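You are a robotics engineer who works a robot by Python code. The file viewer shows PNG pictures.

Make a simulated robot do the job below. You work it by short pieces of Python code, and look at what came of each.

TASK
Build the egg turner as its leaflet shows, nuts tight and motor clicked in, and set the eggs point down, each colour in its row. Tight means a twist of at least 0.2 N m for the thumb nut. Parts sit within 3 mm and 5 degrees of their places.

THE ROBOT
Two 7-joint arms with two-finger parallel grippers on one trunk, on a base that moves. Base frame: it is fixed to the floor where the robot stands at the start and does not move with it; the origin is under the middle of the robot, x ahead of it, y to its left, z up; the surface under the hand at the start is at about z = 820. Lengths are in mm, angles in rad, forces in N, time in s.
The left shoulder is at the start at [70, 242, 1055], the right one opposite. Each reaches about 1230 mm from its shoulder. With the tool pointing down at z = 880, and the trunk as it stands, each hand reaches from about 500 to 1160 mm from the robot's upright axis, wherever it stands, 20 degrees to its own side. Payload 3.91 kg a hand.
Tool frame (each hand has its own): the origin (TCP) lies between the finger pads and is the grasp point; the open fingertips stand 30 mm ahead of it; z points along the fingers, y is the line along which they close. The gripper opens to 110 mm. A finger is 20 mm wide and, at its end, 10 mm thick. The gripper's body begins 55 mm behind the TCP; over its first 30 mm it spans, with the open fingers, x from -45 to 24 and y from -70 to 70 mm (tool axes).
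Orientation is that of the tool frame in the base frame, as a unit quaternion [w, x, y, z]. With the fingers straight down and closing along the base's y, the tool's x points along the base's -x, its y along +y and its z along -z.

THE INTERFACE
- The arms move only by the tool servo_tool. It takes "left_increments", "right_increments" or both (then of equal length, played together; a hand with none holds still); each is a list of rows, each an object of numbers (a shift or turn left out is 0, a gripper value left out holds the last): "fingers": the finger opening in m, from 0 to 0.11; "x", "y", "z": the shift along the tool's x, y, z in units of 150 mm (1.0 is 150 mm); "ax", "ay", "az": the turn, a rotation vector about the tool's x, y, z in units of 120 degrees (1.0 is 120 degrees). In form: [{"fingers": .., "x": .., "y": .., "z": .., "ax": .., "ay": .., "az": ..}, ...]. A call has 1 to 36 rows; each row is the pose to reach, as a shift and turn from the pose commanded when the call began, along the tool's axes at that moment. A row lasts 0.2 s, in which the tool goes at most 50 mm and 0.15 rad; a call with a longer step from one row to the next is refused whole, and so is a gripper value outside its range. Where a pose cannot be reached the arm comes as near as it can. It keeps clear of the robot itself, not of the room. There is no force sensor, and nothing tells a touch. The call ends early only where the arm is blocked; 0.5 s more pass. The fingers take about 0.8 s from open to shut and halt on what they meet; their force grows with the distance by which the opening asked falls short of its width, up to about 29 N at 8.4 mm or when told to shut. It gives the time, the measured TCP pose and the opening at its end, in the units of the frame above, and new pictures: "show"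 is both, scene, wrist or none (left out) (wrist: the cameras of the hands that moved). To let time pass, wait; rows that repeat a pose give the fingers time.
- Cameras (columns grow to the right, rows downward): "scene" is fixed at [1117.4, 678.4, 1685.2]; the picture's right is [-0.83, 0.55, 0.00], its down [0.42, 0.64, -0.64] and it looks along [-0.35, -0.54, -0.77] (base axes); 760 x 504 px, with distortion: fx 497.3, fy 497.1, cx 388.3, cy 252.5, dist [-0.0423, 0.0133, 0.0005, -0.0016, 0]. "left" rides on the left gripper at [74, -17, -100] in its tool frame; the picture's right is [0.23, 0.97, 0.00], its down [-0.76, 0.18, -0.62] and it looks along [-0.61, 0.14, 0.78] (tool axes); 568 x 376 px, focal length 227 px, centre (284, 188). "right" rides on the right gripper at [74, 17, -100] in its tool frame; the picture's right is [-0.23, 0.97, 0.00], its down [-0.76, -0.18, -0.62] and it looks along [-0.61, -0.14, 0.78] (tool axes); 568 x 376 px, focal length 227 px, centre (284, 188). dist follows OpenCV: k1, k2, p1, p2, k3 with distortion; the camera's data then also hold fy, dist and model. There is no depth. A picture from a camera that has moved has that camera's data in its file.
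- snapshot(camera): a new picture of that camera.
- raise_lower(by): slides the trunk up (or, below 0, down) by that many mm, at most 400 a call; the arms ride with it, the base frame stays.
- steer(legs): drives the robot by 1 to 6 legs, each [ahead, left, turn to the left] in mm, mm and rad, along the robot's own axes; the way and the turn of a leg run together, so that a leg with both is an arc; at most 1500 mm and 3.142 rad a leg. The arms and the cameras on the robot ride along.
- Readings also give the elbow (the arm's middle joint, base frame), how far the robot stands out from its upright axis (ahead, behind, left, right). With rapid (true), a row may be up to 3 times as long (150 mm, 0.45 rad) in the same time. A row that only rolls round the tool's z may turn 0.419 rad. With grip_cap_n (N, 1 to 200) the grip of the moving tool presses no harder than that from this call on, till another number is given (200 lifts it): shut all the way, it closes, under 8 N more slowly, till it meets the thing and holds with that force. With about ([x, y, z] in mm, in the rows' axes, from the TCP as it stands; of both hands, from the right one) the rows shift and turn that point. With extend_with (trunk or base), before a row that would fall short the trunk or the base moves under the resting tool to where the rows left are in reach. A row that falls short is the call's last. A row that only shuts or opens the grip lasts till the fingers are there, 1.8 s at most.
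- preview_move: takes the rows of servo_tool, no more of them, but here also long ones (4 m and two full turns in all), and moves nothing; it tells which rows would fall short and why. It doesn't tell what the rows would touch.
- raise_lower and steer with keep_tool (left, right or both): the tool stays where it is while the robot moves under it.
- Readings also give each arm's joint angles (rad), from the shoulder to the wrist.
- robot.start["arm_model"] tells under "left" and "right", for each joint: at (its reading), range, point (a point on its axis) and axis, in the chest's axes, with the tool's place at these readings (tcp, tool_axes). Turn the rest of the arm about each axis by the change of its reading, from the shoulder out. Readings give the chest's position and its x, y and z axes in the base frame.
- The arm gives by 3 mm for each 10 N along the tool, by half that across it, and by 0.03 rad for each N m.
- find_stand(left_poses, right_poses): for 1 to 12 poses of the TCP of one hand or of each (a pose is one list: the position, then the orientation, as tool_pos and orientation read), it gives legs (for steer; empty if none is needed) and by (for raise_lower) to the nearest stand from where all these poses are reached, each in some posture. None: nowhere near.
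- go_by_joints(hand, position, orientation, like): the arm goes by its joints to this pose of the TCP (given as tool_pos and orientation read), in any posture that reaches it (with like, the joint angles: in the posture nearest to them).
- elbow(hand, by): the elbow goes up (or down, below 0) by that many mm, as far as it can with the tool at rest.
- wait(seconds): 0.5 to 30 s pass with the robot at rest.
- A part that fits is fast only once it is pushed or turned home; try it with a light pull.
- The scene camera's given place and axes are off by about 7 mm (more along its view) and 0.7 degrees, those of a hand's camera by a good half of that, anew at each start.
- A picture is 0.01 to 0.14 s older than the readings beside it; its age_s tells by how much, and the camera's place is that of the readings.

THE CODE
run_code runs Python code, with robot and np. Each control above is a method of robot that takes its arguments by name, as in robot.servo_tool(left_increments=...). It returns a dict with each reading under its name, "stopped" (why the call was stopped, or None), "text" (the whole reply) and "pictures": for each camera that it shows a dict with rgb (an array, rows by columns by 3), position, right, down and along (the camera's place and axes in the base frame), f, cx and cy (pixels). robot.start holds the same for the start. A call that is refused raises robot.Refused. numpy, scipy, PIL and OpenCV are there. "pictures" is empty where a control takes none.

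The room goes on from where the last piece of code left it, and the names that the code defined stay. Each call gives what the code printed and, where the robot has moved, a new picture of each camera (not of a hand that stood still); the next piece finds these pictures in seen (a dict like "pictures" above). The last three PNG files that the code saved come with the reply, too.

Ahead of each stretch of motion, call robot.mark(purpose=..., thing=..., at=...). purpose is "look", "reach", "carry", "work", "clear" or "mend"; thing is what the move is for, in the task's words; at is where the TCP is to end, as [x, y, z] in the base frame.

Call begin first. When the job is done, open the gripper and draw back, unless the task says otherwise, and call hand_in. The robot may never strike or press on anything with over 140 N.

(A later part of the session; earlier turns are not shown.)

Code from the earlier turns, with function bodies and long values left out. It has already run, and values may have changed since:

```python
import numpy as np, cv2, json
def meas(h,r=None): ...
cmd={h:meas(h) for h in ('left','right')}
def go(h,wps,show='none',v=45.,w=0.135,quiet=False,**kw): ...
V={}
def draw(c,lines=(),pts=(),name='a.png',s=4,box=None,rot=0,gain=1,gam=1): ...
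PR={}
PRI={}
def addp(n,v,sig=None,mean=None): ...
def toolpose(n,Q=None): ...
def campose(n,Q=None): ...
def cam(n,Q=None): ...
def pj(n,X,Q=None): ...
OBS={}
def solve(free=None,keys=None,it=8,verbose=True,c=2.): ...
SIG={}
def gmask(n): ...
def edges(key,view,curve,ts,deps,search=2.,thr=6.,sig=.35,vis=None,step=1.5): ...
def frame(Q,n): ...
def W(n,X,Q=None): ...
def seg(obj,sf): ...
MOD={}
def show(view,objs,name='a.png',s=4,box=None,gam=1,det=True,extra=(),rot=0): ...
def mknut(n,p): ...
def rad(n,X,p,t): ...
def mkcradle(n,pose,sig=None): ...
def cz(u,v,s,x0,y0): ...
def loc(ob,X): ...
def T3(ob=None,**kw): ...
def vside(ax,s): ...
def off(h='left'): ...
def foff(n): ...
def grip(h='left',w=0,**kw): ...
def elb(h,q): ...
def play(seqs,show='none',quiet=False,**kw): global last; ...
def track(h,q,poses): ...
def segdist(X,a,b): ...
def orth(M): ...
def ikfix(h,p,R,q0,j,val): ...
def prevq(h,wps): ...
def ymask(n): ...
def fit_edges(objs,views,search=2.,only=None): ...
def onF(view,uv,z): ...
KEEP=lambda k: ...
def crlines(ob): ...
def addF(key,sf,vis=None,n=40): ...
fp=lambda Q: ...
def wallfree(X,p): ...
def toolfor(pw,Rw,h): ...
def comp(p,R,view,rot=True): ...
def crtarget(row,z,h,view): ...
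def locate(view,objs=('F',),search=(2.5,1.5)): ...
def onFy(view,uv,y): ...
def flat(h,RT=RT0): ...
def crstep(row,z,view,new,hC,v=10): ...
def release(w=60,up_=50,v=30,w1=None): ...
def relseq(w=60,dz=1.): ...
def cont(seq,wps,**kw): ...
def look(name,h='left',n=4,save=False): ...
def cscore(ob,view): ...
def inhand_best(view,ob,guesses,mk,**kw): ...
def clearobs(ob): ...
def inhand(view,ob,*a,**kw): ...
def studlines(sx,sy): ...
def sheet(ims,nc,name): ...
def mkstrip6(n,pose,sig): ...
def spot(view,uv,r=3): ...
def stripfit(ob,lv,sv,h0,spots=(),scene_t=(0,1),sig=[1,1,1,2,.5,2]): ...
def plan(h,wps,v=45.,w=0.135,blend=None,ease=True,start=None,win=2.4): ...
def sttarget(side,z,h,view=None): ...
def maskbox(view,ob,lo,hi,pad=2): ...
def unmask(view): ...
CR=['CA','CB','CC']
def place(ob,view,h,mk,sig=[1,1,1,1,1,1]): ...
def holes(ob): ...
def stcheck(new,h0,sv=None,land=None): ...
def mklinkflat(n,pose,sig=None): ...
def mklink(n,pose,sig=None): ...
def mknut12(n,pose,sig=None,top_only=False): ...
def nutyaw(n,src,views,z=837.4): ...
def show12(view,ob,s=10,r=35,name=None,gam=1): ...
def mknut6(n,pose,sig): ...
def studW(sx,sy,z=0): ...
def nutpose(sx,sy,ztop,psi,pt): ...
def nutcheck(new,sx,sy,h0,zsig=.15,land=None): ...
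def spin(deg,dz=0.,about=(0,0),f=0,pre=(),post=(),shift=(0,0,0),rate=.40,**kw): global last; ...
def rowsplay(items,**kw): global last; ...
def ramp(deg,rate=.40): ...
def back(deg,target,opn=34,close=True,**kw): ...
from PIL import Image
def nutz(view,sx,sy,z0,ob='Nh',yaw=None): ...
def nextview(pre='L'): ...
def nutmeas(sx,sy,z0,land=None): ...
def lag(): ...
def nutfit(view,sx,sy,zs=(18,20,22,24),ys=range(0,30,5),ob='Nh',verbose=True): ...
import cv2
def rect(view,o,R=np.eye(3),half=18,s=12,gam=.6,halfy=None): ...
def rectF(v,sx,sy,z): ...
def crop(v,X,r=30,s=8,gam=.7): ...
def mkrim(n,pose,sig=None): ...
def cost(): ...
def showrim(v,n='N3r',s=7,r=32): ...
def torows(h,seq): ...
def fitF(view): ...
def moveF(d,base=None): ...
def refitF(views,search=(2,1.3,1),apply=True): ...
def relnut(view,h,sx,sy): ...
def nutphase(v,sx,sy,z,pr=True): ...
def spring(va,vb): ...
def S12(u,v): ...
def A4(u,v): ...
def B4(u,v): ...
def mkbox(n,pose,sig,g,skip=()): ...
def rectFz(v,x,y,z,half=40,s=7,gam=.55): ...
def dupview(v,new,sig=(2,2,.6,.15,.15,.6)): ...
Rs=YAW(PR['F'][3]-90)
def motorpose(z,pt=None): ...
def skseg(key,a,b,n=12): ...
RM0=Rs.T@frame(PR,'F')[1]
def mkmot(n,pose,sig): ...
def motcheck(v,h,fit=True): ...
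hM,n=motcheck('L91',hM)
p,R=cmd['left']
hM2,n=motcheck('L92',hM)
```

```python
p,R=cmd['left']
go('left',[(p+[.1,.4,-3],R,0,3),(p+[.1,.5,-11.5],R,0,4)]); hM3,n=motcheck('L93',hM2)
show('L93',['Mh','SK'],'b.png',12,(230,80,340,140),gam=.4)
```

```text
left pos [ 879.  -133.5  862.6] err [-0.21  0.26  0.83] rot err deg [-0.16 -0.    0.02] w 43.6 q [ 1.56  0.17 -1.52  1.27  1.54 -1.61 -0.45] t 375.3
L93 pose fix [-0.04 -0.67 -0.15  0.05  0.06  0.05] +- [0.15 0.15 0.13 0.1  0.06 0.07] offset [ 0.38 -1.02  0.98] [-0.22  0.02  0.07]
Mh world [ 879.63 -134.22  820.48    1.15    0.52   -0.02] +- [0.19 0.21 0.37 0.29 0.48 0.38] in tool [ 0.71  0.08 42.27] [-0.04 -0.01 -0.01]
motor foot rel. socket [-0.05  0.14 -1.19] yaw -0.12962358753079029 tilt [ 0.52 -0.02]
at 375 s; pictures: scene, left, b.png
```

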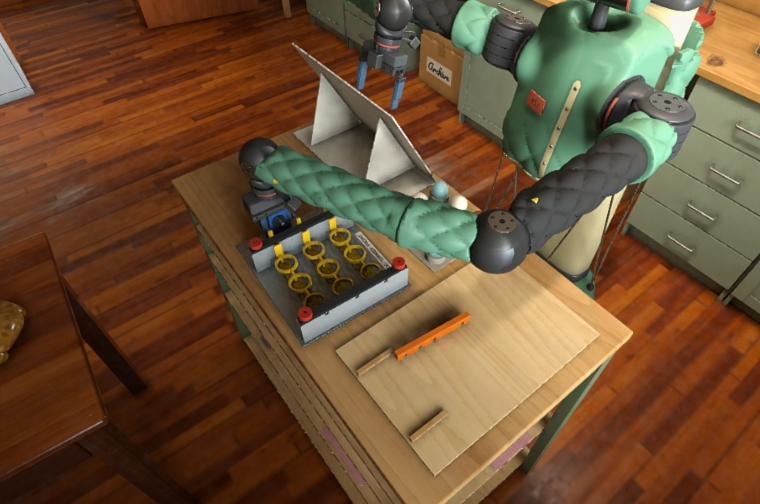

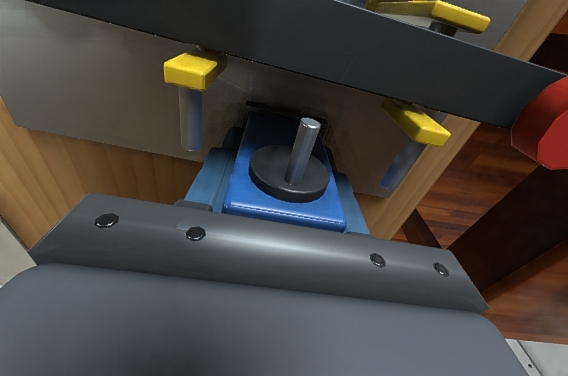

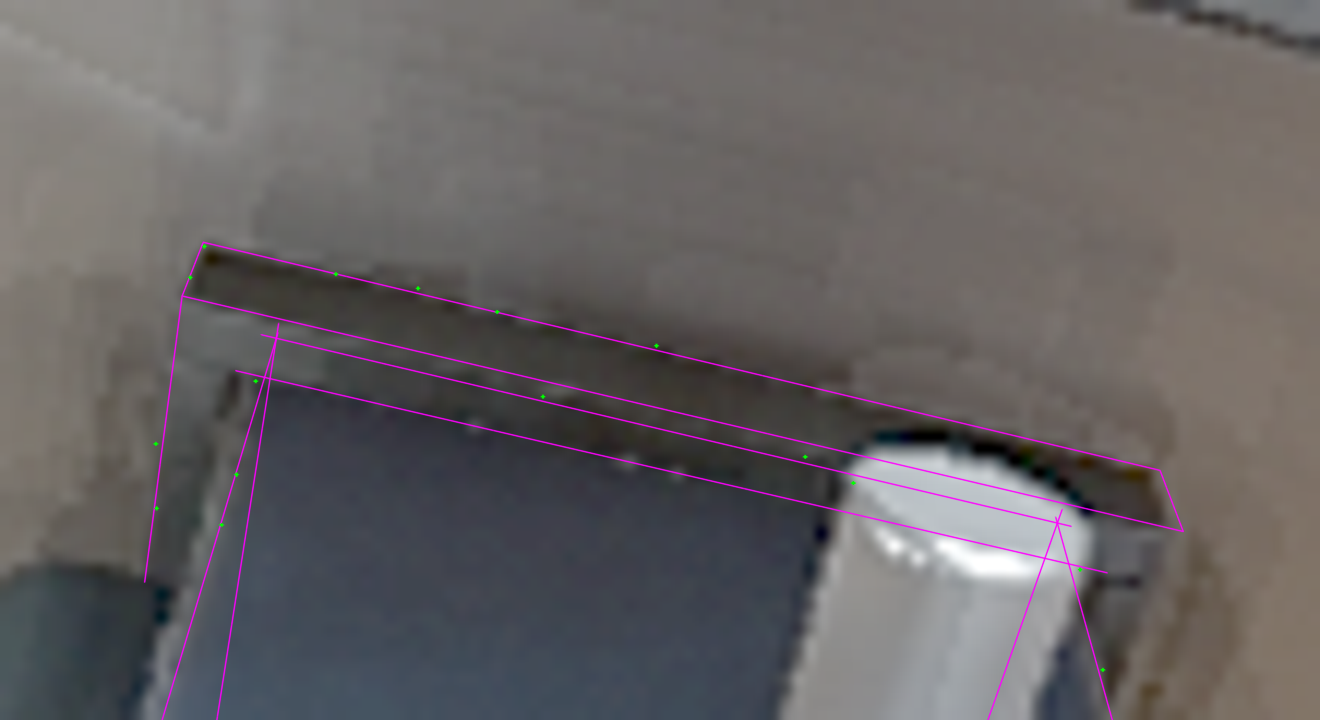

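```python
p,R=cmd['left']; pz=p.copy()
robot.mark(purpose='work',thing='motor',at=[float(v) for v in meas('left')[0]])
go('left',[(p+[0,0,-10],R,0,4)]); hM4,n=motcheck('L94',hM2,fit=False)
def diffim(a,b,box,s=4,gam=.7):
    return np.hstack([np.array(draw(cam(v),[],[],None,s,box,gam=gam)) for v in (a,b)])
Image.fromarray(diffim('L93','L94',(200,60,380,240))).save('a.png')
def flow(a,b,box):
    A=cv2.cvtColor(np.asarray(cam(a)['rgb']).astype(np.uint8),cv2.COLOR_RGB2GRAY).astype(np.float32); B=cv2.cvtColor(np.asarray(cam(b)['rgb']).astype(np.uint8),cv2.COLOR_RGB2GRAY).astype(np.float32)
    m=np.zeros(A.shape,np.uint8); m[box[1]:box[3],box[0]:box[2]]=1; w=np.eye(2,3,dtype=np.float32)
    cc,w=cv2.findTransformECC(A[box[1]:box[3],box[0]:box[2]],B,np.array([[1,0,box[0]],[0,1,box[1]]],np.float32),cv2.MOTION_TRANSLATION,(3,100,1e-5),None,3); return (w[:,2]-box[:2]).round(2),round(cc,3)
for a,b in (('L92','L93'),('L93','L94')): print(a,b,'disc',flow(a,b,(245,140,335,210)),'crank',flow(a,b,(165,50,225,90)) if a=='L93' else '')
```

```text
left pos [ 879.  -133.5  862.6] err [-0.21  0.26 10.83] rot err deg [-0.08  0.08  0.02] w 43.6 q [ 1.58  0.17 -1.53  1.26  1.56 -1.6  -0.46] t 376.2
L94 pose fix [ 0.59 -0.99  0.45  0.01  0.04  0.1 ] +- [0.13 0.15 0.12 0.1  0.06 0.07] offset [ 0.51 -1.11 10.87] [-0.1   0.08  0.06]
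motor foot rel. socket [-0.13 -0.34 -1.2 ] yaw -0.1260428615969662 tilt [0.69 0.04]
L92 L93 disc (array([-0.03,  0.11]), 0.925) crank 
L93 L94 disc (array([-0.04, -0.01]), 0.997) crank (array([ 0.19, -0.71]), 0.997)
at 376 s; pictures: scene, a.png
```

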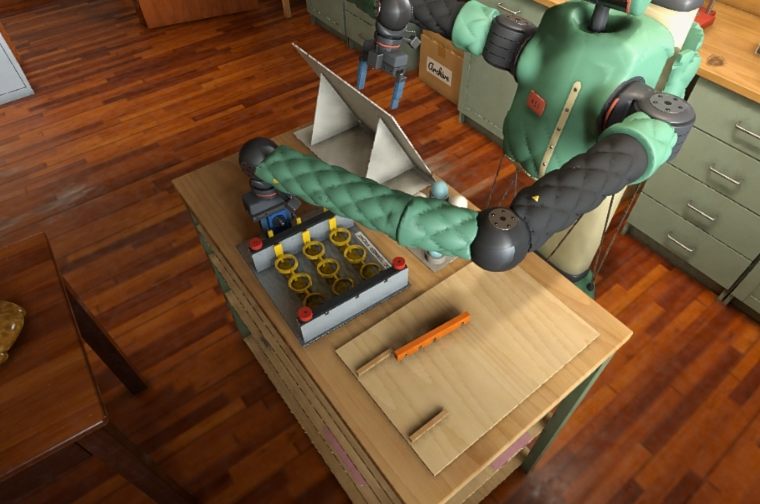

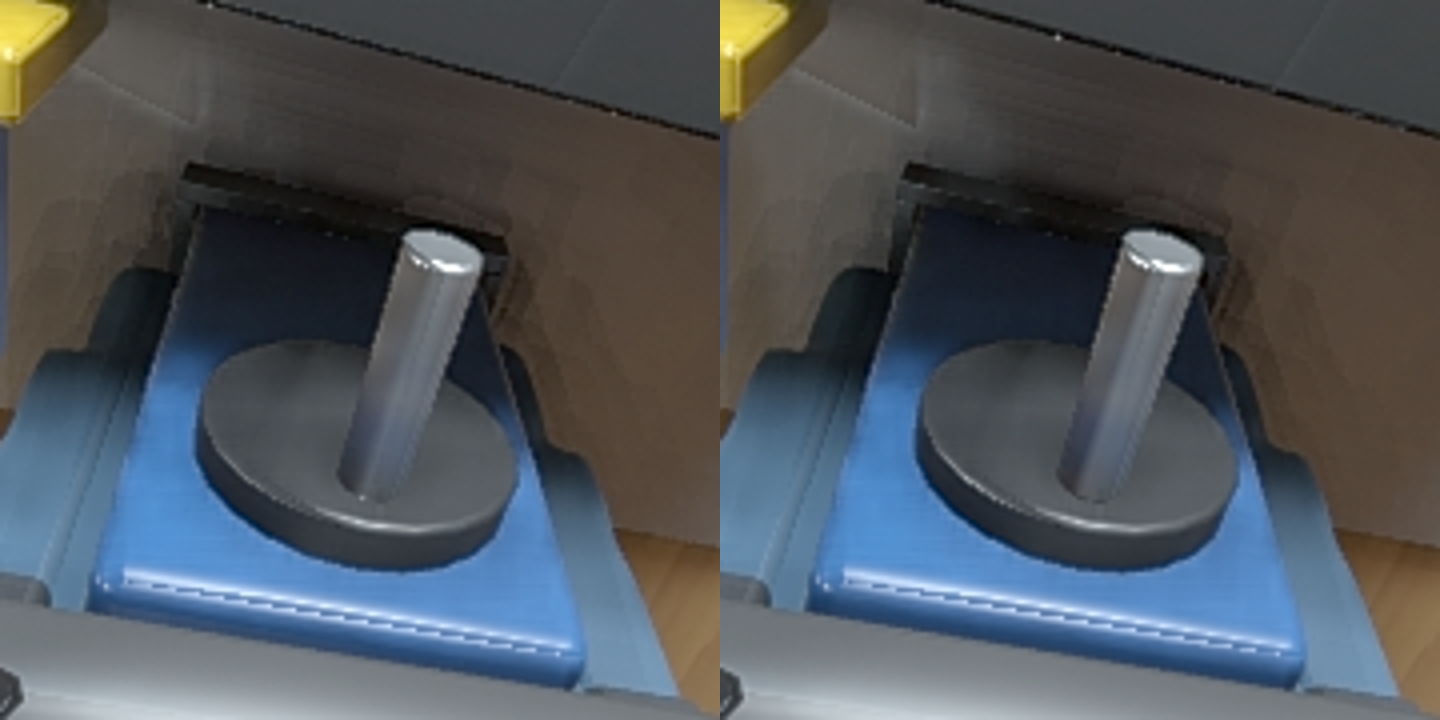

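```python
p,R=cmd['left']
go('left',[(np.array([p[0],p[1],865.6]),R,0,7)]); look('L95')
print('disc',flow('L94','L95',(245,140,335,210)),'crank',flow('L94','L95',(165,50,225,90)),'bracket',flow('L94','L95',(240,95,295,112)), 'table',flow('L94','L95',(380,205,430,225)))
hM5,n=motcheck('L95',hM2,fit=False)
Image.fromarray(diffim('L94','L95',(200,60,380,240))).save('a.png')
```

```text
left pos [ 879.2 -134.   864.4] err [-0.01 -0.24 -1.2 ] rot err deg [-0.16  0.16 -0.31] w 43.6 q [ 1.58  0.17 -1.53  1.27  1.56 -1.61 -0.45] t 377.5
disc (array([ 0.01, -0.06]), 0.997) crank (array([ 1.95, -0.  ]), 0.993) bracket (array([ 0.46, -0.38]), 0.98) table (array([ 0.09, -1.56]), 0.997)
L95 pose fix [ 0.22  0.08  0.49 -0.01  0.02  0.24] +- [0.13 0.14 0.13 0.1  0.06 0.07] offset [ 0.33 -0.87 -1.  ] [-0.22  0.12 -0.04]
motor foot rel. socket [-0.34 -0.19  0.75] yaw -0.22733441760324968 tilt [0.57 0.09]
at 377 s; pictures: scene, a.png
```

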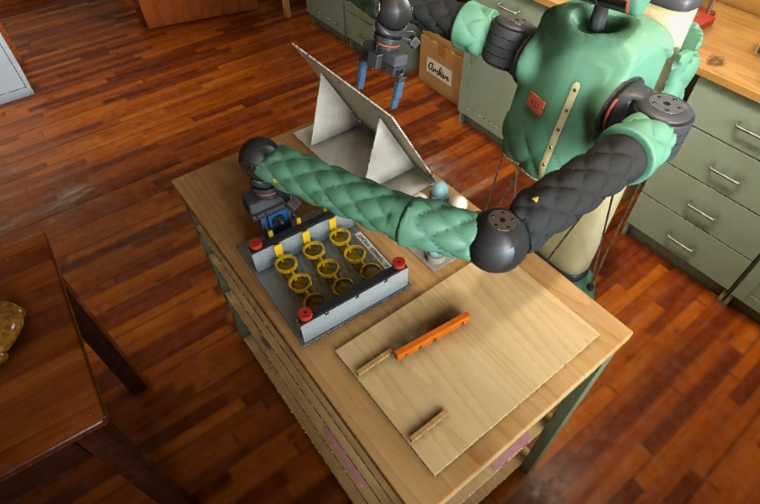

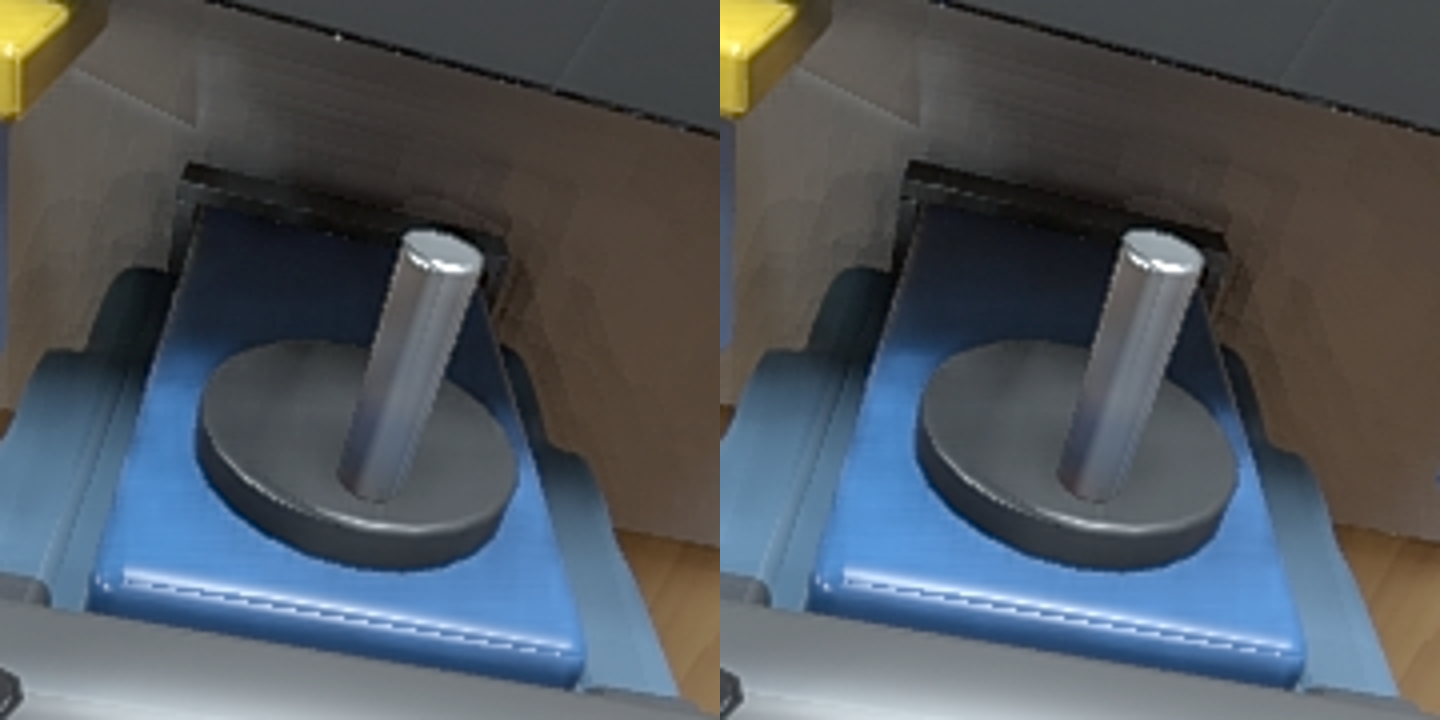

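```python
clearobs('MO'); mkbox('MO',[887.1,238.3,822.8,13.8],[3,3,.3,3],'mg')
X,r=T3('MO',L90=cz(636,328,4,150,40),S80=S12(527,474)); print('pin tip in motor frame',X,r)
X,r=T3('MO',L90=cz(566,556,4,150,40),S80=S12(443,400)); print('pin foot',X,r)
a=[crop(v,W('F',[0,-138,14.5])[0],30,7,.7) for v in ('L68f','L82f','L91')]
b=[crop(v,W('F',[70,-138,14.5])[0],30,7,.7) for v in ('L68f','L82f','L91')]
Image.fromarray(np.vstack([np.hstack(a),np.hstack(b)])).save('a.png')
for x in (0,70):
  for v in ('L68f','L82f','L91'): c=pj(v,W('F',[x,-138,14.5])[0])[0]; print(x,v,int(c[0]-30),int(c[1]-30))
print(PR['fx'],PR['fp'],PR['Cg'],PR['cr'])
```

```text
pin tip in motor frame [ 0.52 45.95 77.14] [array([-0.7,  4. ]), array([0.5, 0.4])]
pin foot [ 0.21 27.01 78.2 ] [array([-0.3,  0.4]), array([0. , 0.1])]
0 L68f 76 88
0 L82f 384 156
0 L91 170 72
70 L68f -22 99
70 L82f 320 112
70 L91 353 114
[109.44   9.86 127.41  69.95   5.89  56.96 110.    17.     2.5 ] [ 134.44  125.02 -204.31   60.43 -130.18 -114.01   75.14  -75.45] [530.41 471.55 995.9  -87.47   0.2    0.09] [63.92 24.39 19.99  7.08]
at 377 s; pictures: a.png
```

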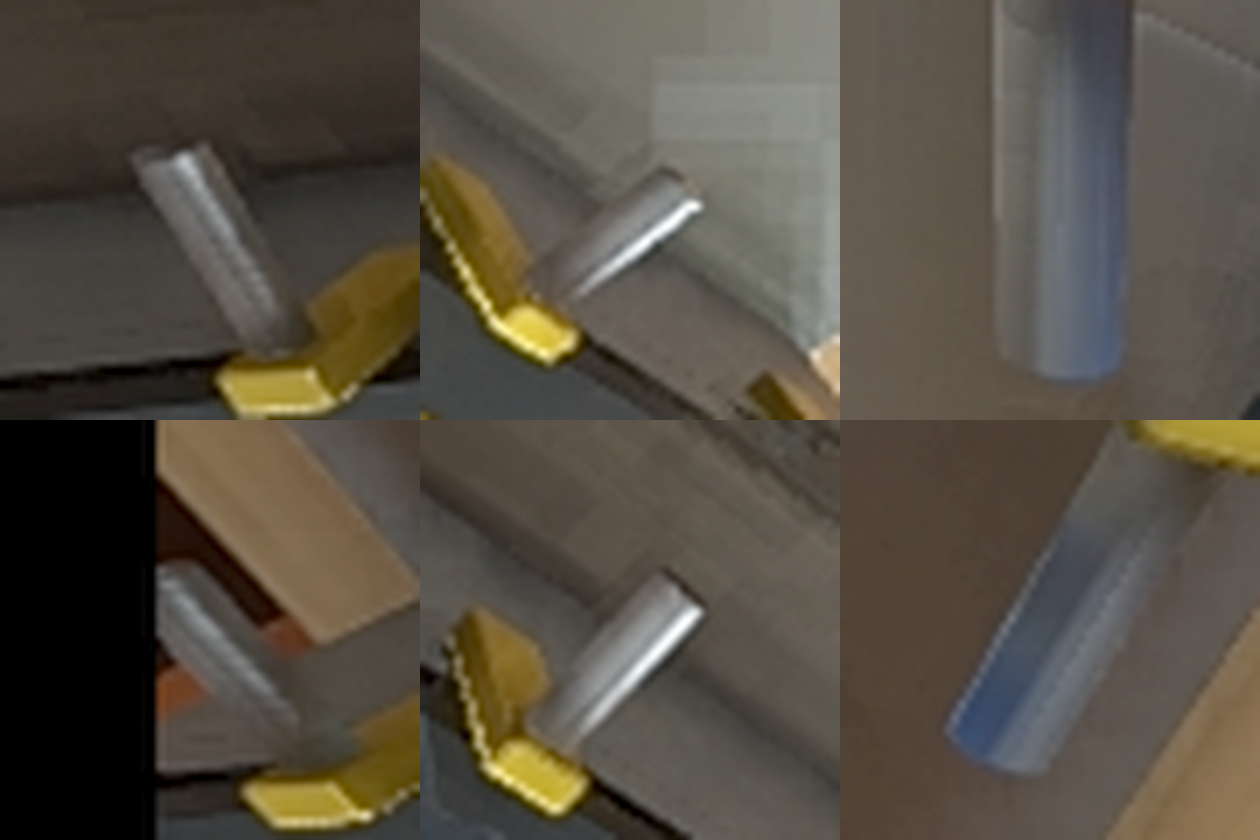

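```python
def rodedges(name,view,endsf,deps,search=2.,n=14,t0=.1,t1=.9,thr=4.):
    for sg in (-1,1):
        def cv(Q,t,sg=sg):
            a,b=endsf(Q); X=a+t[:,None]*(b-a); p=campose(view,Q)[0]; d=(b-a)/np.linalg.norm(b-a); w=X-p; w-=(w@d)[:,None]*d; D=np.linalg.norm(w,axis=1)[:,None]; w/=D
            r=Q['pr'][0]; return X+sg*r*np.sqrt(1-(r/D)**2)*np.cross(d,w)-r*r/D*w
        edges((name,sg),view,cv,np.linspace(t0,t1,n),deps+['pr'],search=search,thr=thr)
addp('pr',[3.],[.3])
for nme,x in (('PC',-70),('PB',0),('PA',70)): addp(nme,[x,14.5],[2,3])
def pinends(nme): return lambda Q:tuple(W('F',[[Q[nme][0],-129,Q[nme][1]],[Q[nme][0],-145,Q[nme][1]]],Q))
for v in ('L68f','L69f','L70f','L81f','L82f','L83f'):
    sx=-1 if v<'L80' else 1
    p,R=toolpose(v); mknut12('Nh',[*(p+R@[0,0,21]),0,0,0]); maskbox(v,'Nh',(-14,-14,-13),(14,14,0),1); locate(v,CR+['F'],(2,1.2)); unmask(v)
pv=['L68f','L69f','L70f','L81f','L82f','L83f','L91','L92','L93','L94']
for s_ in (3.5,2,1.2):
    for nme in ('PA','PB','PC'):
        for v in pv: rodedges(nme,v,pinends(nme),[nme,'F'],s_)
    solve(free=['PA','PB','PC','pr'],keys=lambda k:k[0]=='e' and k[1][0] in('PA','PB','PC'),verbose=s_<1.3)
addp('PM',[35,15],[2,4])
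def mends(Q): return tuple(W('F',[[Q['PM'][0],-133,Q['PM'][1]],[Q['PM'][0],-148,Q['PM'][1]]],Q))
for v in ('L92','L93','L94','L95'):
    clearobs('PM'); PR['PM'][:]=[35,{'L92':26}.get(v,16.5)]; PRI['PM']=(PR['PM'].copy(),np.array([2,5.]))
    for s_ in (4,2,1.2): rodedges('PM',v,mends,['PM','F'],s_,t0=.05,t1=.7); solve(free=['PM'],keys=lambda k:k[0]=='e' and k[1][0]=='PM',verbose=False)
    print(v,PR['PM'],SIG['PM'])
v='L95'; draw(cam(v),[np.array(pinends(n_)(PR)) for n_ in('PA','PB')]+[np.array(mends(PR))],[o['uv'] for k,o in OBS.items() if k[0]=='e' and k[2]==v and k[1][0] in('PA','PB','PM')],'a.png',4,(150,40,460,220),gam=.7)
```

```text
L68f pose fix [-0.03 -0.33 -0.89  0.02 -0.15 -0.07] +- [0.15 0.37 0.28 0.11 0.07 0.08] offset [-0.38 -1.19 -0.76] [ 0.28 -0.11 -0.21]
L69f pose fix [-0.67 -1.58 -0.27  0.07 -0.14 -0.11] +- [0.12 0.22 0.18 0.1  0.05 0.05] offset [-1.53 -3.2  -0.06] [ 0.23 -0.19 -0.04]
L70f pose fix [-0.95 -2.18 -0.87  0.11 -0.15 -0.05] +- [0.11 0.22 0.18 0.1  0.05 0.05] offset [-1.93 -2.76 -0.58] [ 0.23 -0.21 -0.08]
L81f pose fix [ 0.47 -0.78 -1.69  0.08  0.32  0.12] +- [0.14 0.29 0.21 0.1  0.06 0.05] offset [ 0.65 -1.11 -0.27] [0.24 0.52 0.02]
L82f pose fix [ 0.46 -1.35 -1.72  0.09  0.34  0.14] +- [0.17 0.31 0.21 0.11 0.07 0.05] offset [ 0.37 -1.99 -0.53] [0.18 0.27 0.06]
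L83f pose fix [ 0.75 -1.24 -1.62  0.1   0.37  0.08] +- [0.17 0.29 0.2  0.12 0.07 0.05] offset [ 0.33 -1.55  0.55] [ 0.16  0.24 -0.04]
pr [3.] +- [0.01]
PC [-69.87  15.24] +- [0.04 0.07]
PB [ 0.32 15.08] +- [0.02 0.04]
PA [69.98 14.9 ] +- [0.03 0.04]
L92 [34.98 25.98] [0.79 4.6 ]
L93 [34.85 16.34] [0.79 4.6 ]
L94 [34.98 16.48] [0.78 4.6 ]
L95 [35.18 16.69] [0.78 4.61]
at 377 s; pictures: a.png
```

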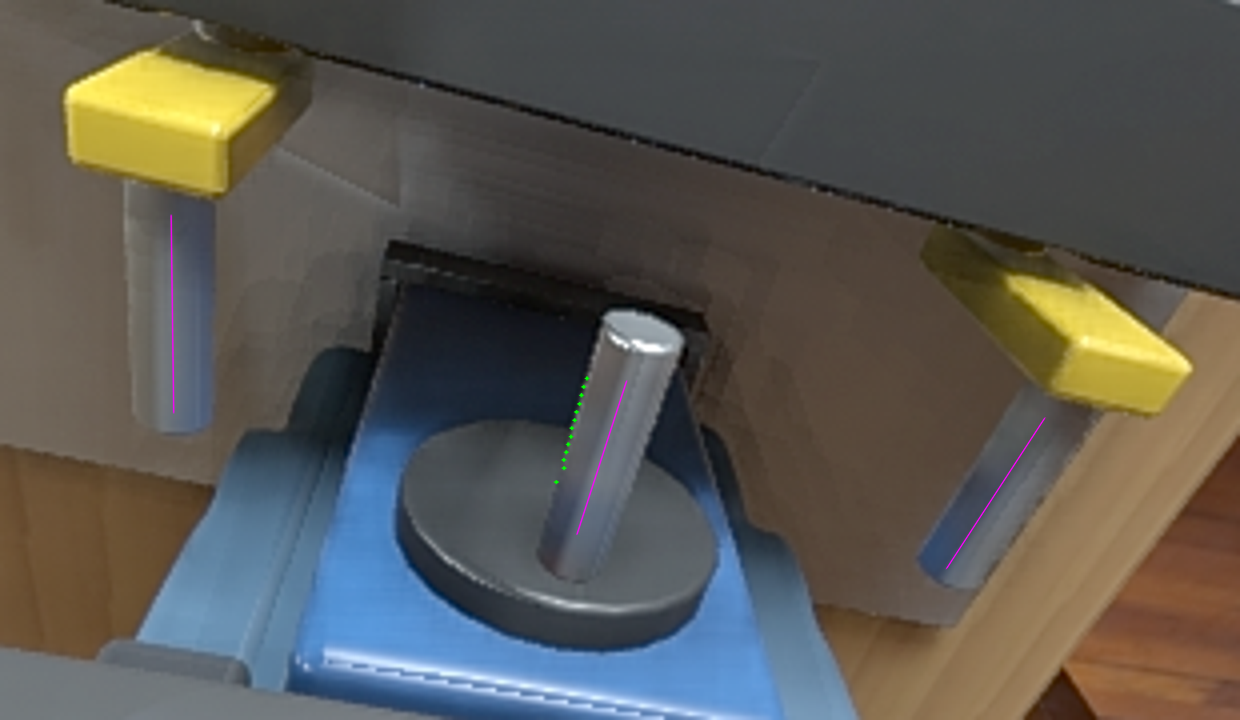

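```python
def nomask(v):
    m=gmask(v); V[v].setdefault('mask0',m.copy()); V[v]['mask']=np.ones_like(m)
for v in ('L91','L92','L93','L94','L95'):
    nomask(v); clearobs('PM'); PR['PM'][:]=[35,{'L92':26,'L91':30}.get(v,16.5)]; PRI['PM']=(PR['PM'].copy(),np.array([2,5.]))
    def me(Q,dy={'L91':-1.6}.get(v,0)): a,b=mends(Q); return a+[0,dy,0],b+[0,dy,0]
    for s_ in (4,2,1.2): rodedges('PM',v,me,['PM','F'],s_,t0=.0,t1=.7); solve(free=['PM'],keys=lambda k:k[0]=='e' and k[1][0]=='PM',verbose=False)
    p,R=toolpose(v); print(v,PR['PM'],SIG['PM'],'in tool',R.T@(me(PR)[1]-p)); unmask(v)
v='L95'; draw(cam(v),[np.array(mends(PR))],[o['uv'] for k,o in OBS.items() if k[0]=='e' and k[2]==v and k[1][0] in('PA','PB','PM')],'a.png',7,(220,80,360,220),gam=.7)
```

```text
L91 [35.95 30.43] [0.16 0.69] in tool [ 28.15   0.04 -34.88]
L92 [34.87 26.66] [0.15 0.69] in tool [ 28.43  -0.02 -35.15]
L93 [34.86 16.27] [0.15 0.68] in tool [ 28.28  -0.02 -35.29]
L94 [34.99 16.36] [0.15 0.67] in tool [ 28.45  -0.05 -35.43]
L95 [34.95 18.08] [0.15 0.68] in tool [ 28.14   0.   -35.26]
at 377 s; pictures: a.png
```

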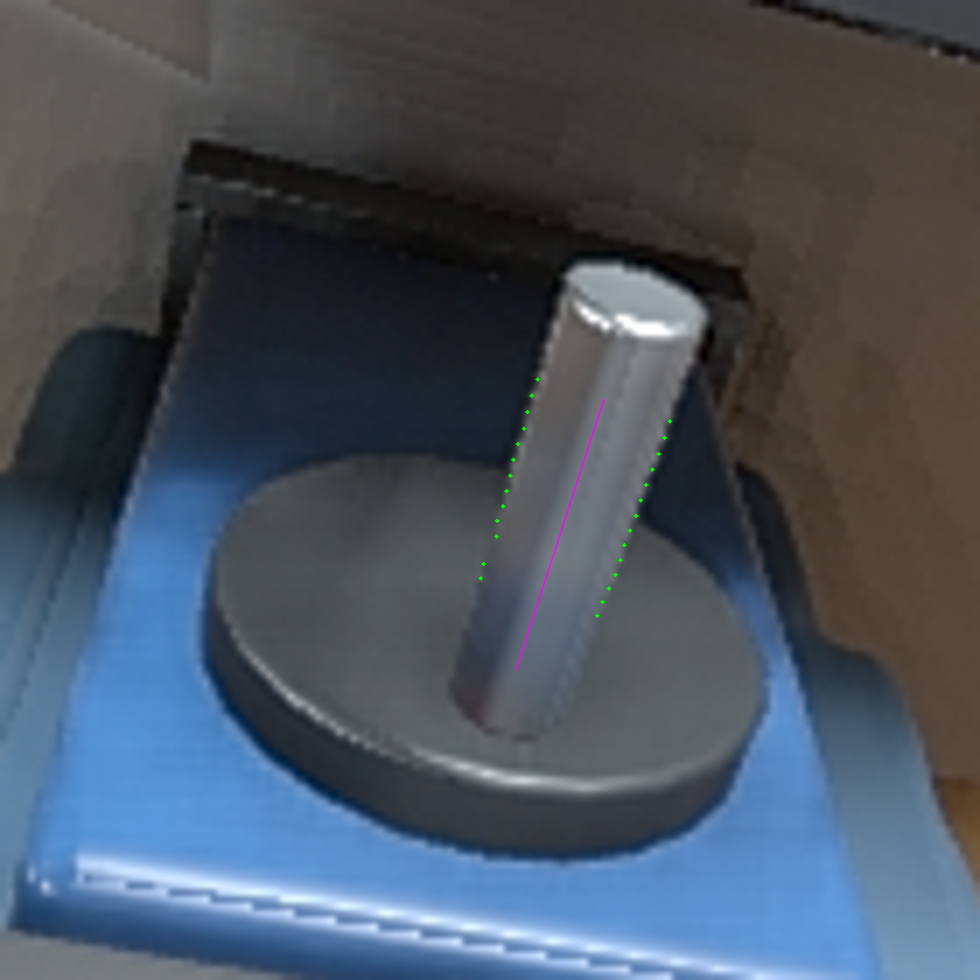

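```python
def sep(a,b):
    f1=flow(a,b,(160,48,225,92))[0]; f2=flow(a,b,(385,100,455,150))[0]; d=np.array([420-192.,125-70.]); s=((f2-f1)@d)/(d@d)
    print(a,b,'left crank',f1,'right crank',f2,'scale',round(s,4),'rise of hand against base mm',round(-s*62,2))
sep('L93','L94'); sep('L94','L95'); sep('L93','L95')
look('S95','scene',8)
for v in ('L93','L94','L95'): print(v,V[v]['T'][0],V[v]['cmd'][0])
for box in ((20,140,140,190),(480,180,560,240),(400,195,450,230)): print(box,flow('L94','L95',box))
```

```text
L93 L94 left crank [ 0.13 -0.71] right crank [ 0.23 -0.67] scale 0.0005 rise of hand against base mm -0.03
L94 L95 left crank [ 2.04 -0.  ] right crank [-2.68 -1.57] scale -0.0211 rise of hand against base mm 1.31
L93 L95 left crank [ 2.16 -0.72] right crank [-2.49 -2.27] scale -0.0208 rise of hand against base mm 1.29
L93 [ 879.63 -134.1   862.91] [ 879.21 -133.76  861.77]
L94 [ 879.13 -133.87  862.2 ] [ 879.21 -133.76  851.77]
L95 [ 879.32 -134.7   864.1 ] [ 879.21 -133.76  865.6 ]
(20, 140, 140, 190) (array([ 3.01, -0.75]), 0.996)
(480, 180, 560, 240) (array([ 0.74, -0.59]), 0.996)
(400, 195, 450, 230) (array([ 0.09, -1.39]), 0.994)
at 377 s; pictures: none, as the robot has not moved
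```

```python
p,R=cmd['left']
go('left',[(p+[0,0,3],R,0,4)]); look('L96'); sep('L95','L96'); sep('L94','L96')
print('disc',flow('L95','L96',(245,140,335,210)),'table',flow('L95','L96',(400,195,450,230)))
```

```text
left pos [ 879.9 -133.2  867.8] err [ 0.69  0.56 -0.8 ] rot err deg [-0.25  0.24 -0.31] w 43.6 q [ 1.58  0.17 -1.52  1.27  1.56 -1.61 -0.46] t 378.2
L95 L96 left crank [ 2.32 -2.15] right crank [-5.96 -3.72] scale -0.0359 rise of hand against base mm 2.23
L94 L96 left crank [ 4.37 -2.11] right crank [-8.75 -5.35] scale -0.0576 rise of hand against base mm 3.57
disc (array([ 0.02, -0.08]), 0.991) table (array([-1.65, -1.99]), 0.981)
at 378 s; pictures: scene, left
```

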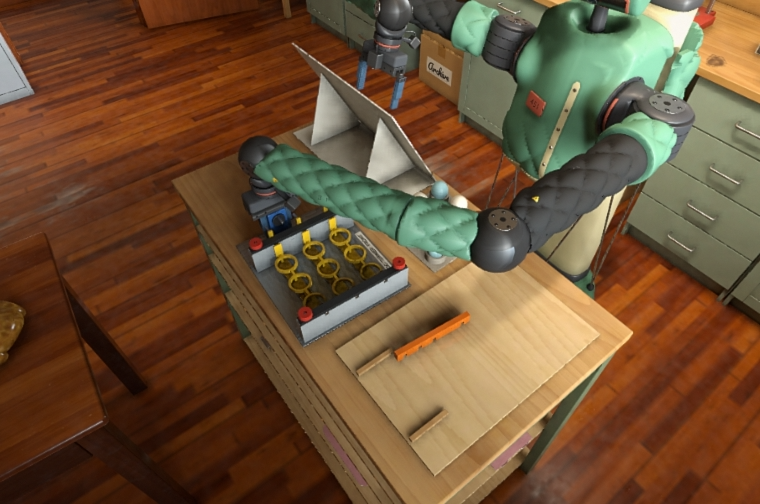

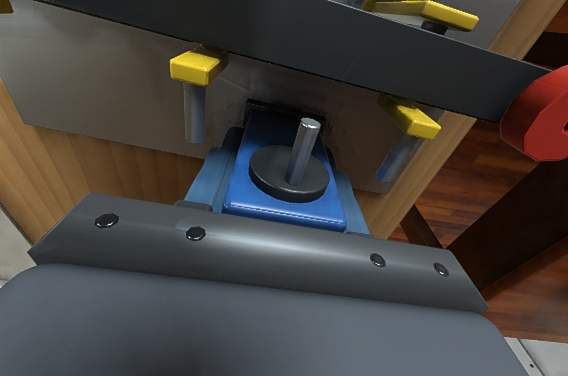

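```python
p,R=cmd['left']
robot.mark(purpose='work',thing='motor',at=[float(p[0]),float(p[1]),862.])
go('left',[(p+[0,0,8],R,0,6)]); hM6,n=motcheck('L97',hM2)
show('L97',['Mh','SK'],'b.png',12,(230,80,340,140),gam=.4)
```

```text
left pos [ 880.1 -132.3  875.9] err [ 0.89  1.46 -0.7 ] rot err deg [-0.08  0.08  0.02] w 43.6 q [ 1.59  0.17 -1.52  1.27  1.56 -1.62 -0.45] t 379.1
L97 pose fix [ 0.05 -0.15 -0.48  0.09 -0.09  0.07] +- [0.14 0.14 0.12 0.1  0.06 0.07] offset [ 0.76  0.48 -0.88] [-0.02  0.    0.08]
Mh world [ 879.91 -133.09  833.48    1.15    0.85   -0.05] +- [0.21 0.19 0.36 0.27 0.47 0.38] in tool [ 0.2  -0.06 42.24] [ 0.09 -0.02 -0.03]
motor foot rel. socket [ 0.25  1.26 11.8 ] yaw -0.1328982285586322 tilt [ 0.85 -0.05]
at 379 s; pictures: scene, left, b.png
```

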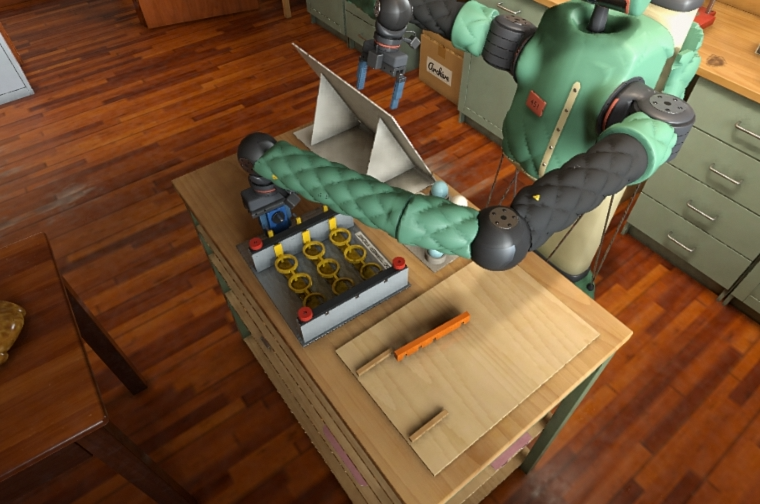

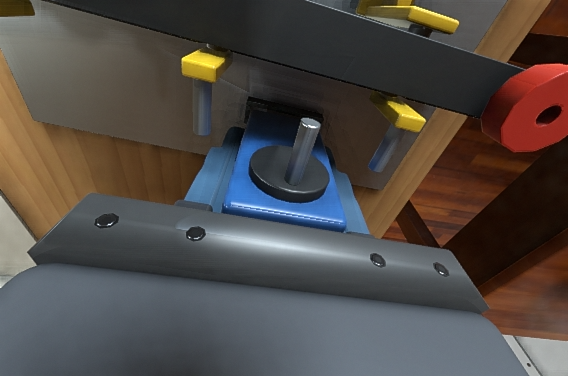

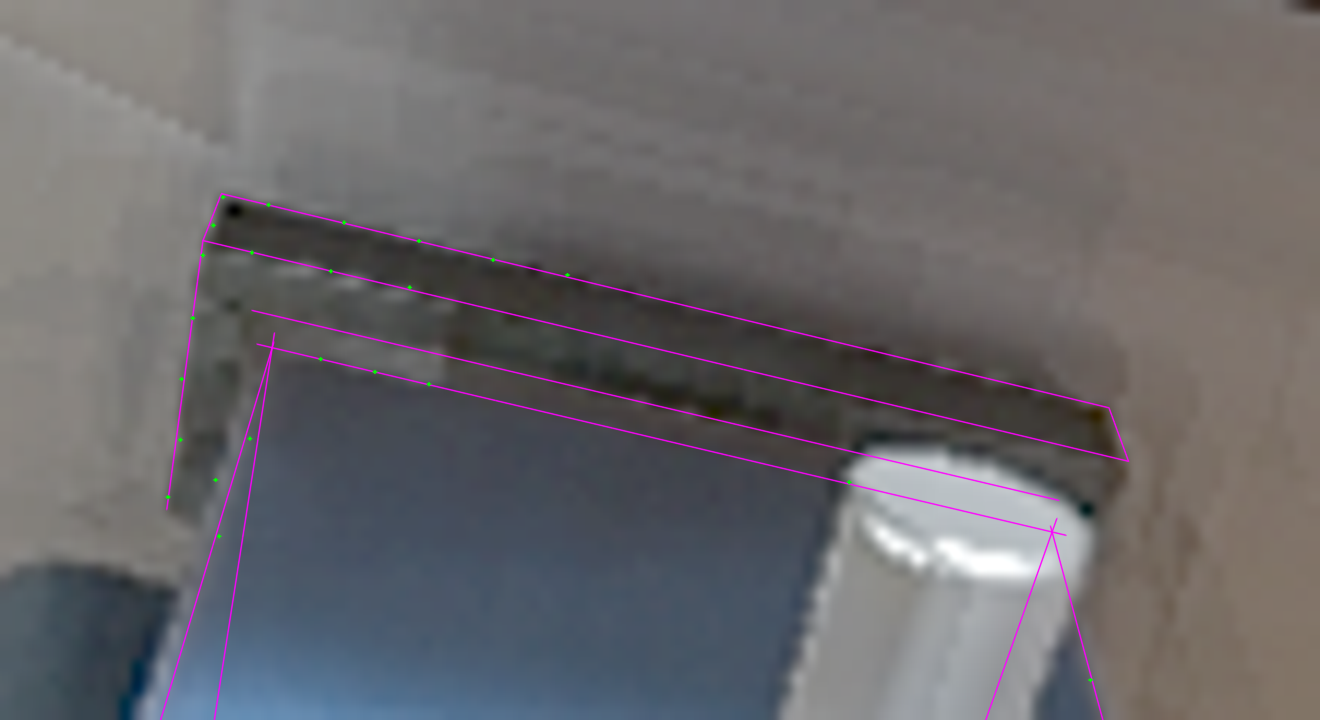

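```python
ims=[]
for v in ('L94','L97'):
    p,R=toolpose(v); L=[]
    for z in (30,):
        for s in (-1,1): L.append(p+np.array([[10,s*21.8,z-15],[10,s*21.8,z],[10,s*31.8,z],[10,s*31.8,z-15]])@R.T)
    L.append(W('F',[[9.5,-152.6,-52],[9.5,-167.6,-52],[12.5,-167.6,-52],[12.5,-155.6,-52]]))
    ims.append(np.array(draw(cam(v),L,[],None,12,(212,95,268,165),gam=.4)))
    print(v,'tip F z',loc('F',p+R@[0,0,30])[2])
Image.fromarray(np.hstack(ims)).save('a.png')
ims=[]
for v in ('L80','L56'):
    p,R=toolpose(v); w=V[v]['w']/2; L=[p+np.array([[10,s*w,15],[10,s*w,30],[10,s*(w+10),30],[10,s*(w+10),15]])@R.T for s in(-1,1)]+[p+np.array([[10,s*w,30],[-10,s*w,30],[-10,s*w,10]])@R.T for s in(-1,1)]
    ims.append(np.array(draw(cam(v),L,[],None,8,(195,115,365,200),gam=.7)))
Image.fromarray(np.vstack(ims)).save('b.png')
```

```text
L94 tip F z -49.02823073784896
L97 tip F z -35.955542854135956
at 379 s; pictures: a.png, b.png
```

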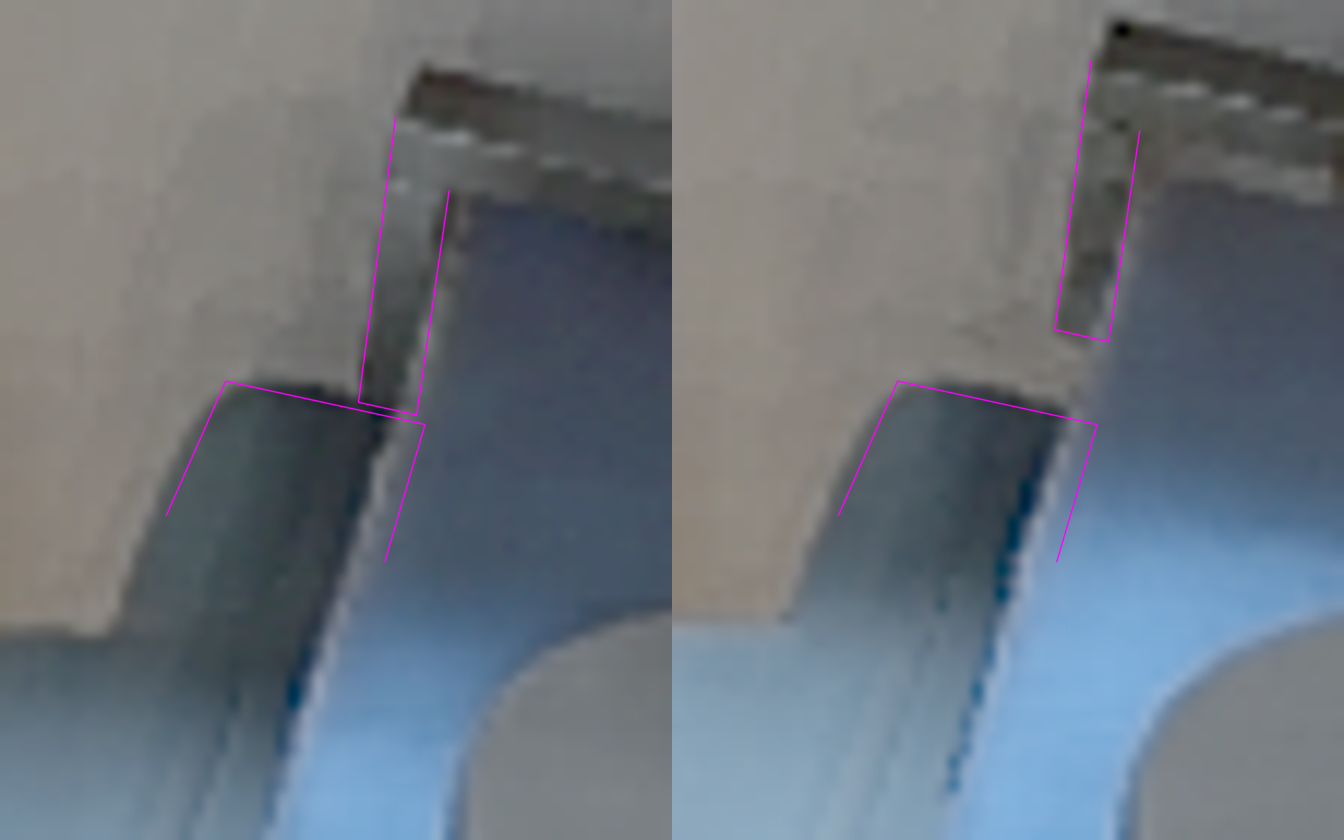

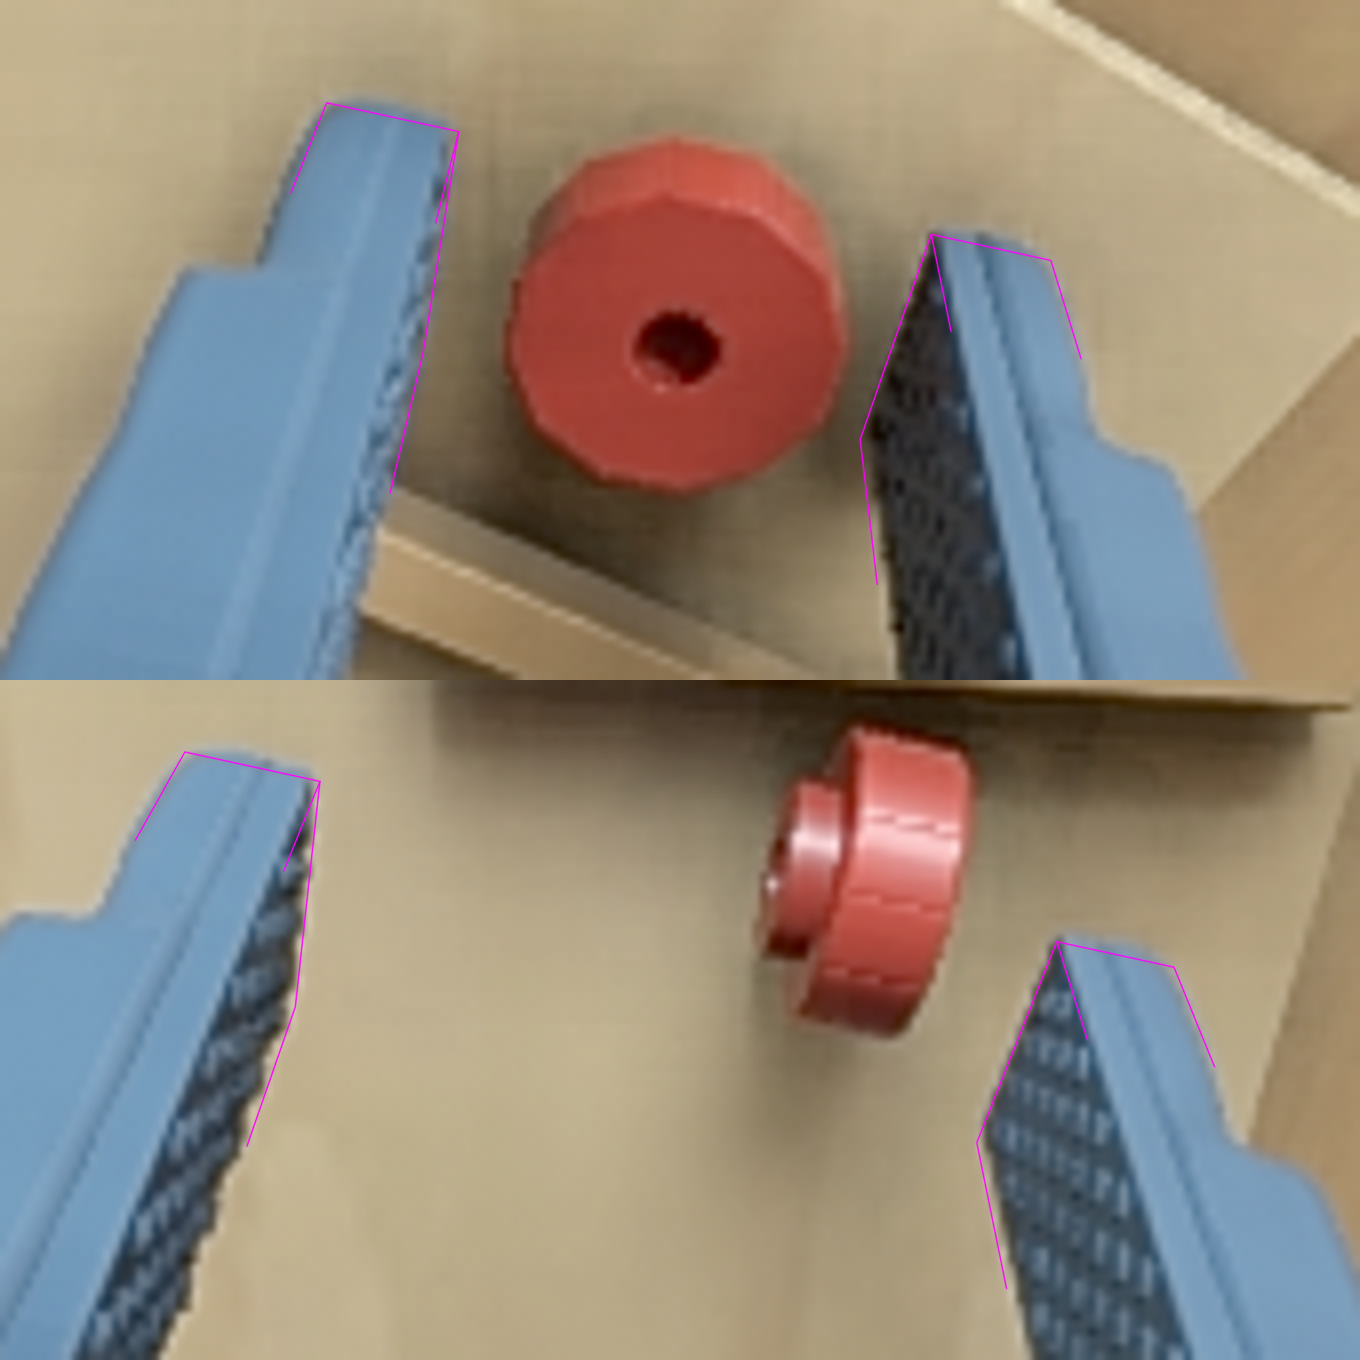

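```python
p,R=cmd['left']
go('left',[(p+[0,-.3,-3.5],R,0,4)]); hM7,n=motcheck('L98',hM2,fit=False)
if np.hypot(*n[:2])<.9:
    p,R=cmd['left']; go('left',[(np.array([p[0],p[1]-.3*n[1],862.3]),R,0,4)]); hM8,n=motcheck('L99',hM2,fit=False); sep('L93','L99')
```

```text
left pos [ 880.1 -134.1  874.5] err [ 0.89 -0.04  1.4 ] rot err deg [-0.08  0.08  0.02] w 43.6 q [ 1.59  0.17 -1.52  1.26  1.56 -1.62 -0.45] t 379.7
L98 pose fix [0.21 0.8  0.23 0.13 0.04 0.14] +- [0.13 0.13 0.12 0.1  0.06 0.07] offset [ 1.25 -0.22  1.19] [0.08 0.06 0.11]
motor foot rel. socket [ 0.64  0.36 10.45] yaw -0.07807471468432636 tilt [0.86 0.03]
left pos [ 879.1 -134.5  863. ] err [-0.11 -0.34  0.7 ] rot err deg [-0.16  0.16 -0.15] w 43.6 q [ 1.57  0.17 -1.52  1.27  1.56 -1.61 -0.45] t 380.9
L99 pose fix [ 0.96  0.56  0.1   0.03 -0.09  0.15] +- [0.12 0.15 0.12 0.1  0.06 0.07] offset [ 0.72 -0.55  0.87] [-0.12  0.03  0.06]
motor foot rel. socket [ 0.13 -0.22 -0.67] yaw -0.13199864315667242 tilt [ 0.66 -0.01]
L93 L99 left crank [-1.24 -1.42] right crank [-1.21 -1.35] scale 0.0002 rise of hand against base mm -0.01
at 381 s; pictures: scene, left
```

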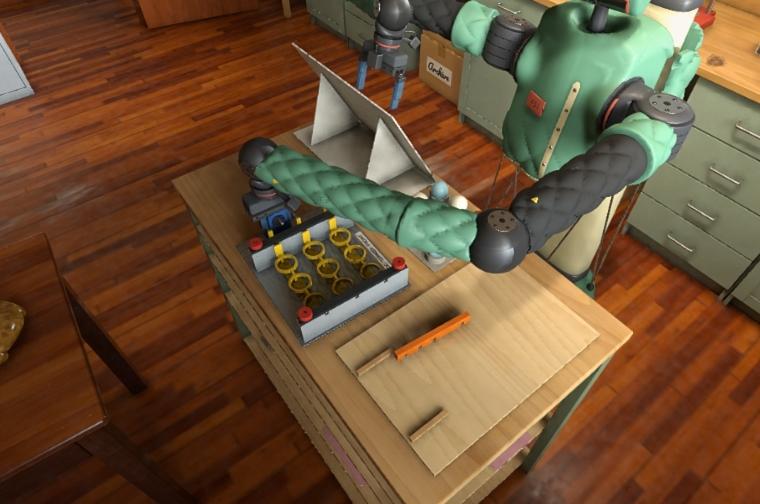

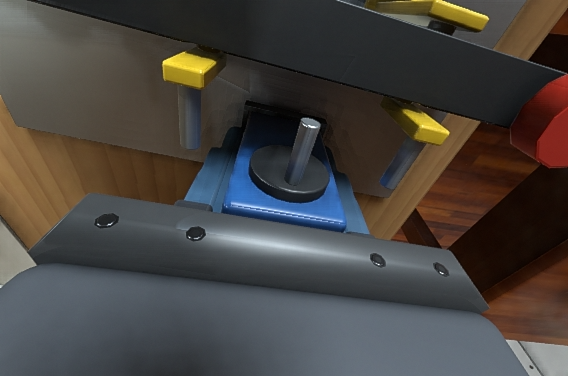

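```python
p,R=cmd['left']
rowsplay([((0,0,0),0,52)]); look('L100'); sep('L99','L100'); print('disc',flow('L99','L100',(255,140,325,205)))
go('left',[(p+[0,-.4,16.5],R,52,10)]); grip('left',0); look('L101')
Image.fromarray(np.hstack([np.array(draw(cam(v),[],[],None,3,(200,60,370,240),gam=.7)) for v in ('L99','L100','L101')])).save('a.png')
```

```text
left pos [ 878.4 -133.7  861.9] err [-0.81  0.46 -0.4 ] rot err deg [-0.08  0.08 -0.15] w 51.7 q [ 1.57  0.17 -1.52  1.27  1.55 -1.61 -0.45] t 382.1
L99 L100 left crank [0.08 3.31] right crank [0.52 2.72] scale 0.0012 rise of hand against base mm -0.08
disc (array([-1.05,  2.83]), 0.991)
left pos [ 877.7 -133.6  879.3] err [-1.51  0.96  0.5 ] rot err deg [-0.16  0.16 -0.15] w 51.7 q [ 1.6   0.17 -1.53  1.27  1.58 -1.62 -0.45] t 383.1
left pos [ 878.5 -133.2  879.8] err [-0.71  1.36  1.  ] rot err deg [-0.08  0.08 -0.15] w 43.7 q [ 1.6   0.17 -1.52  1.27  1.58 -1.62 -0.45] t 384.1
at 384 s; pictures: scene, left, a.png
```

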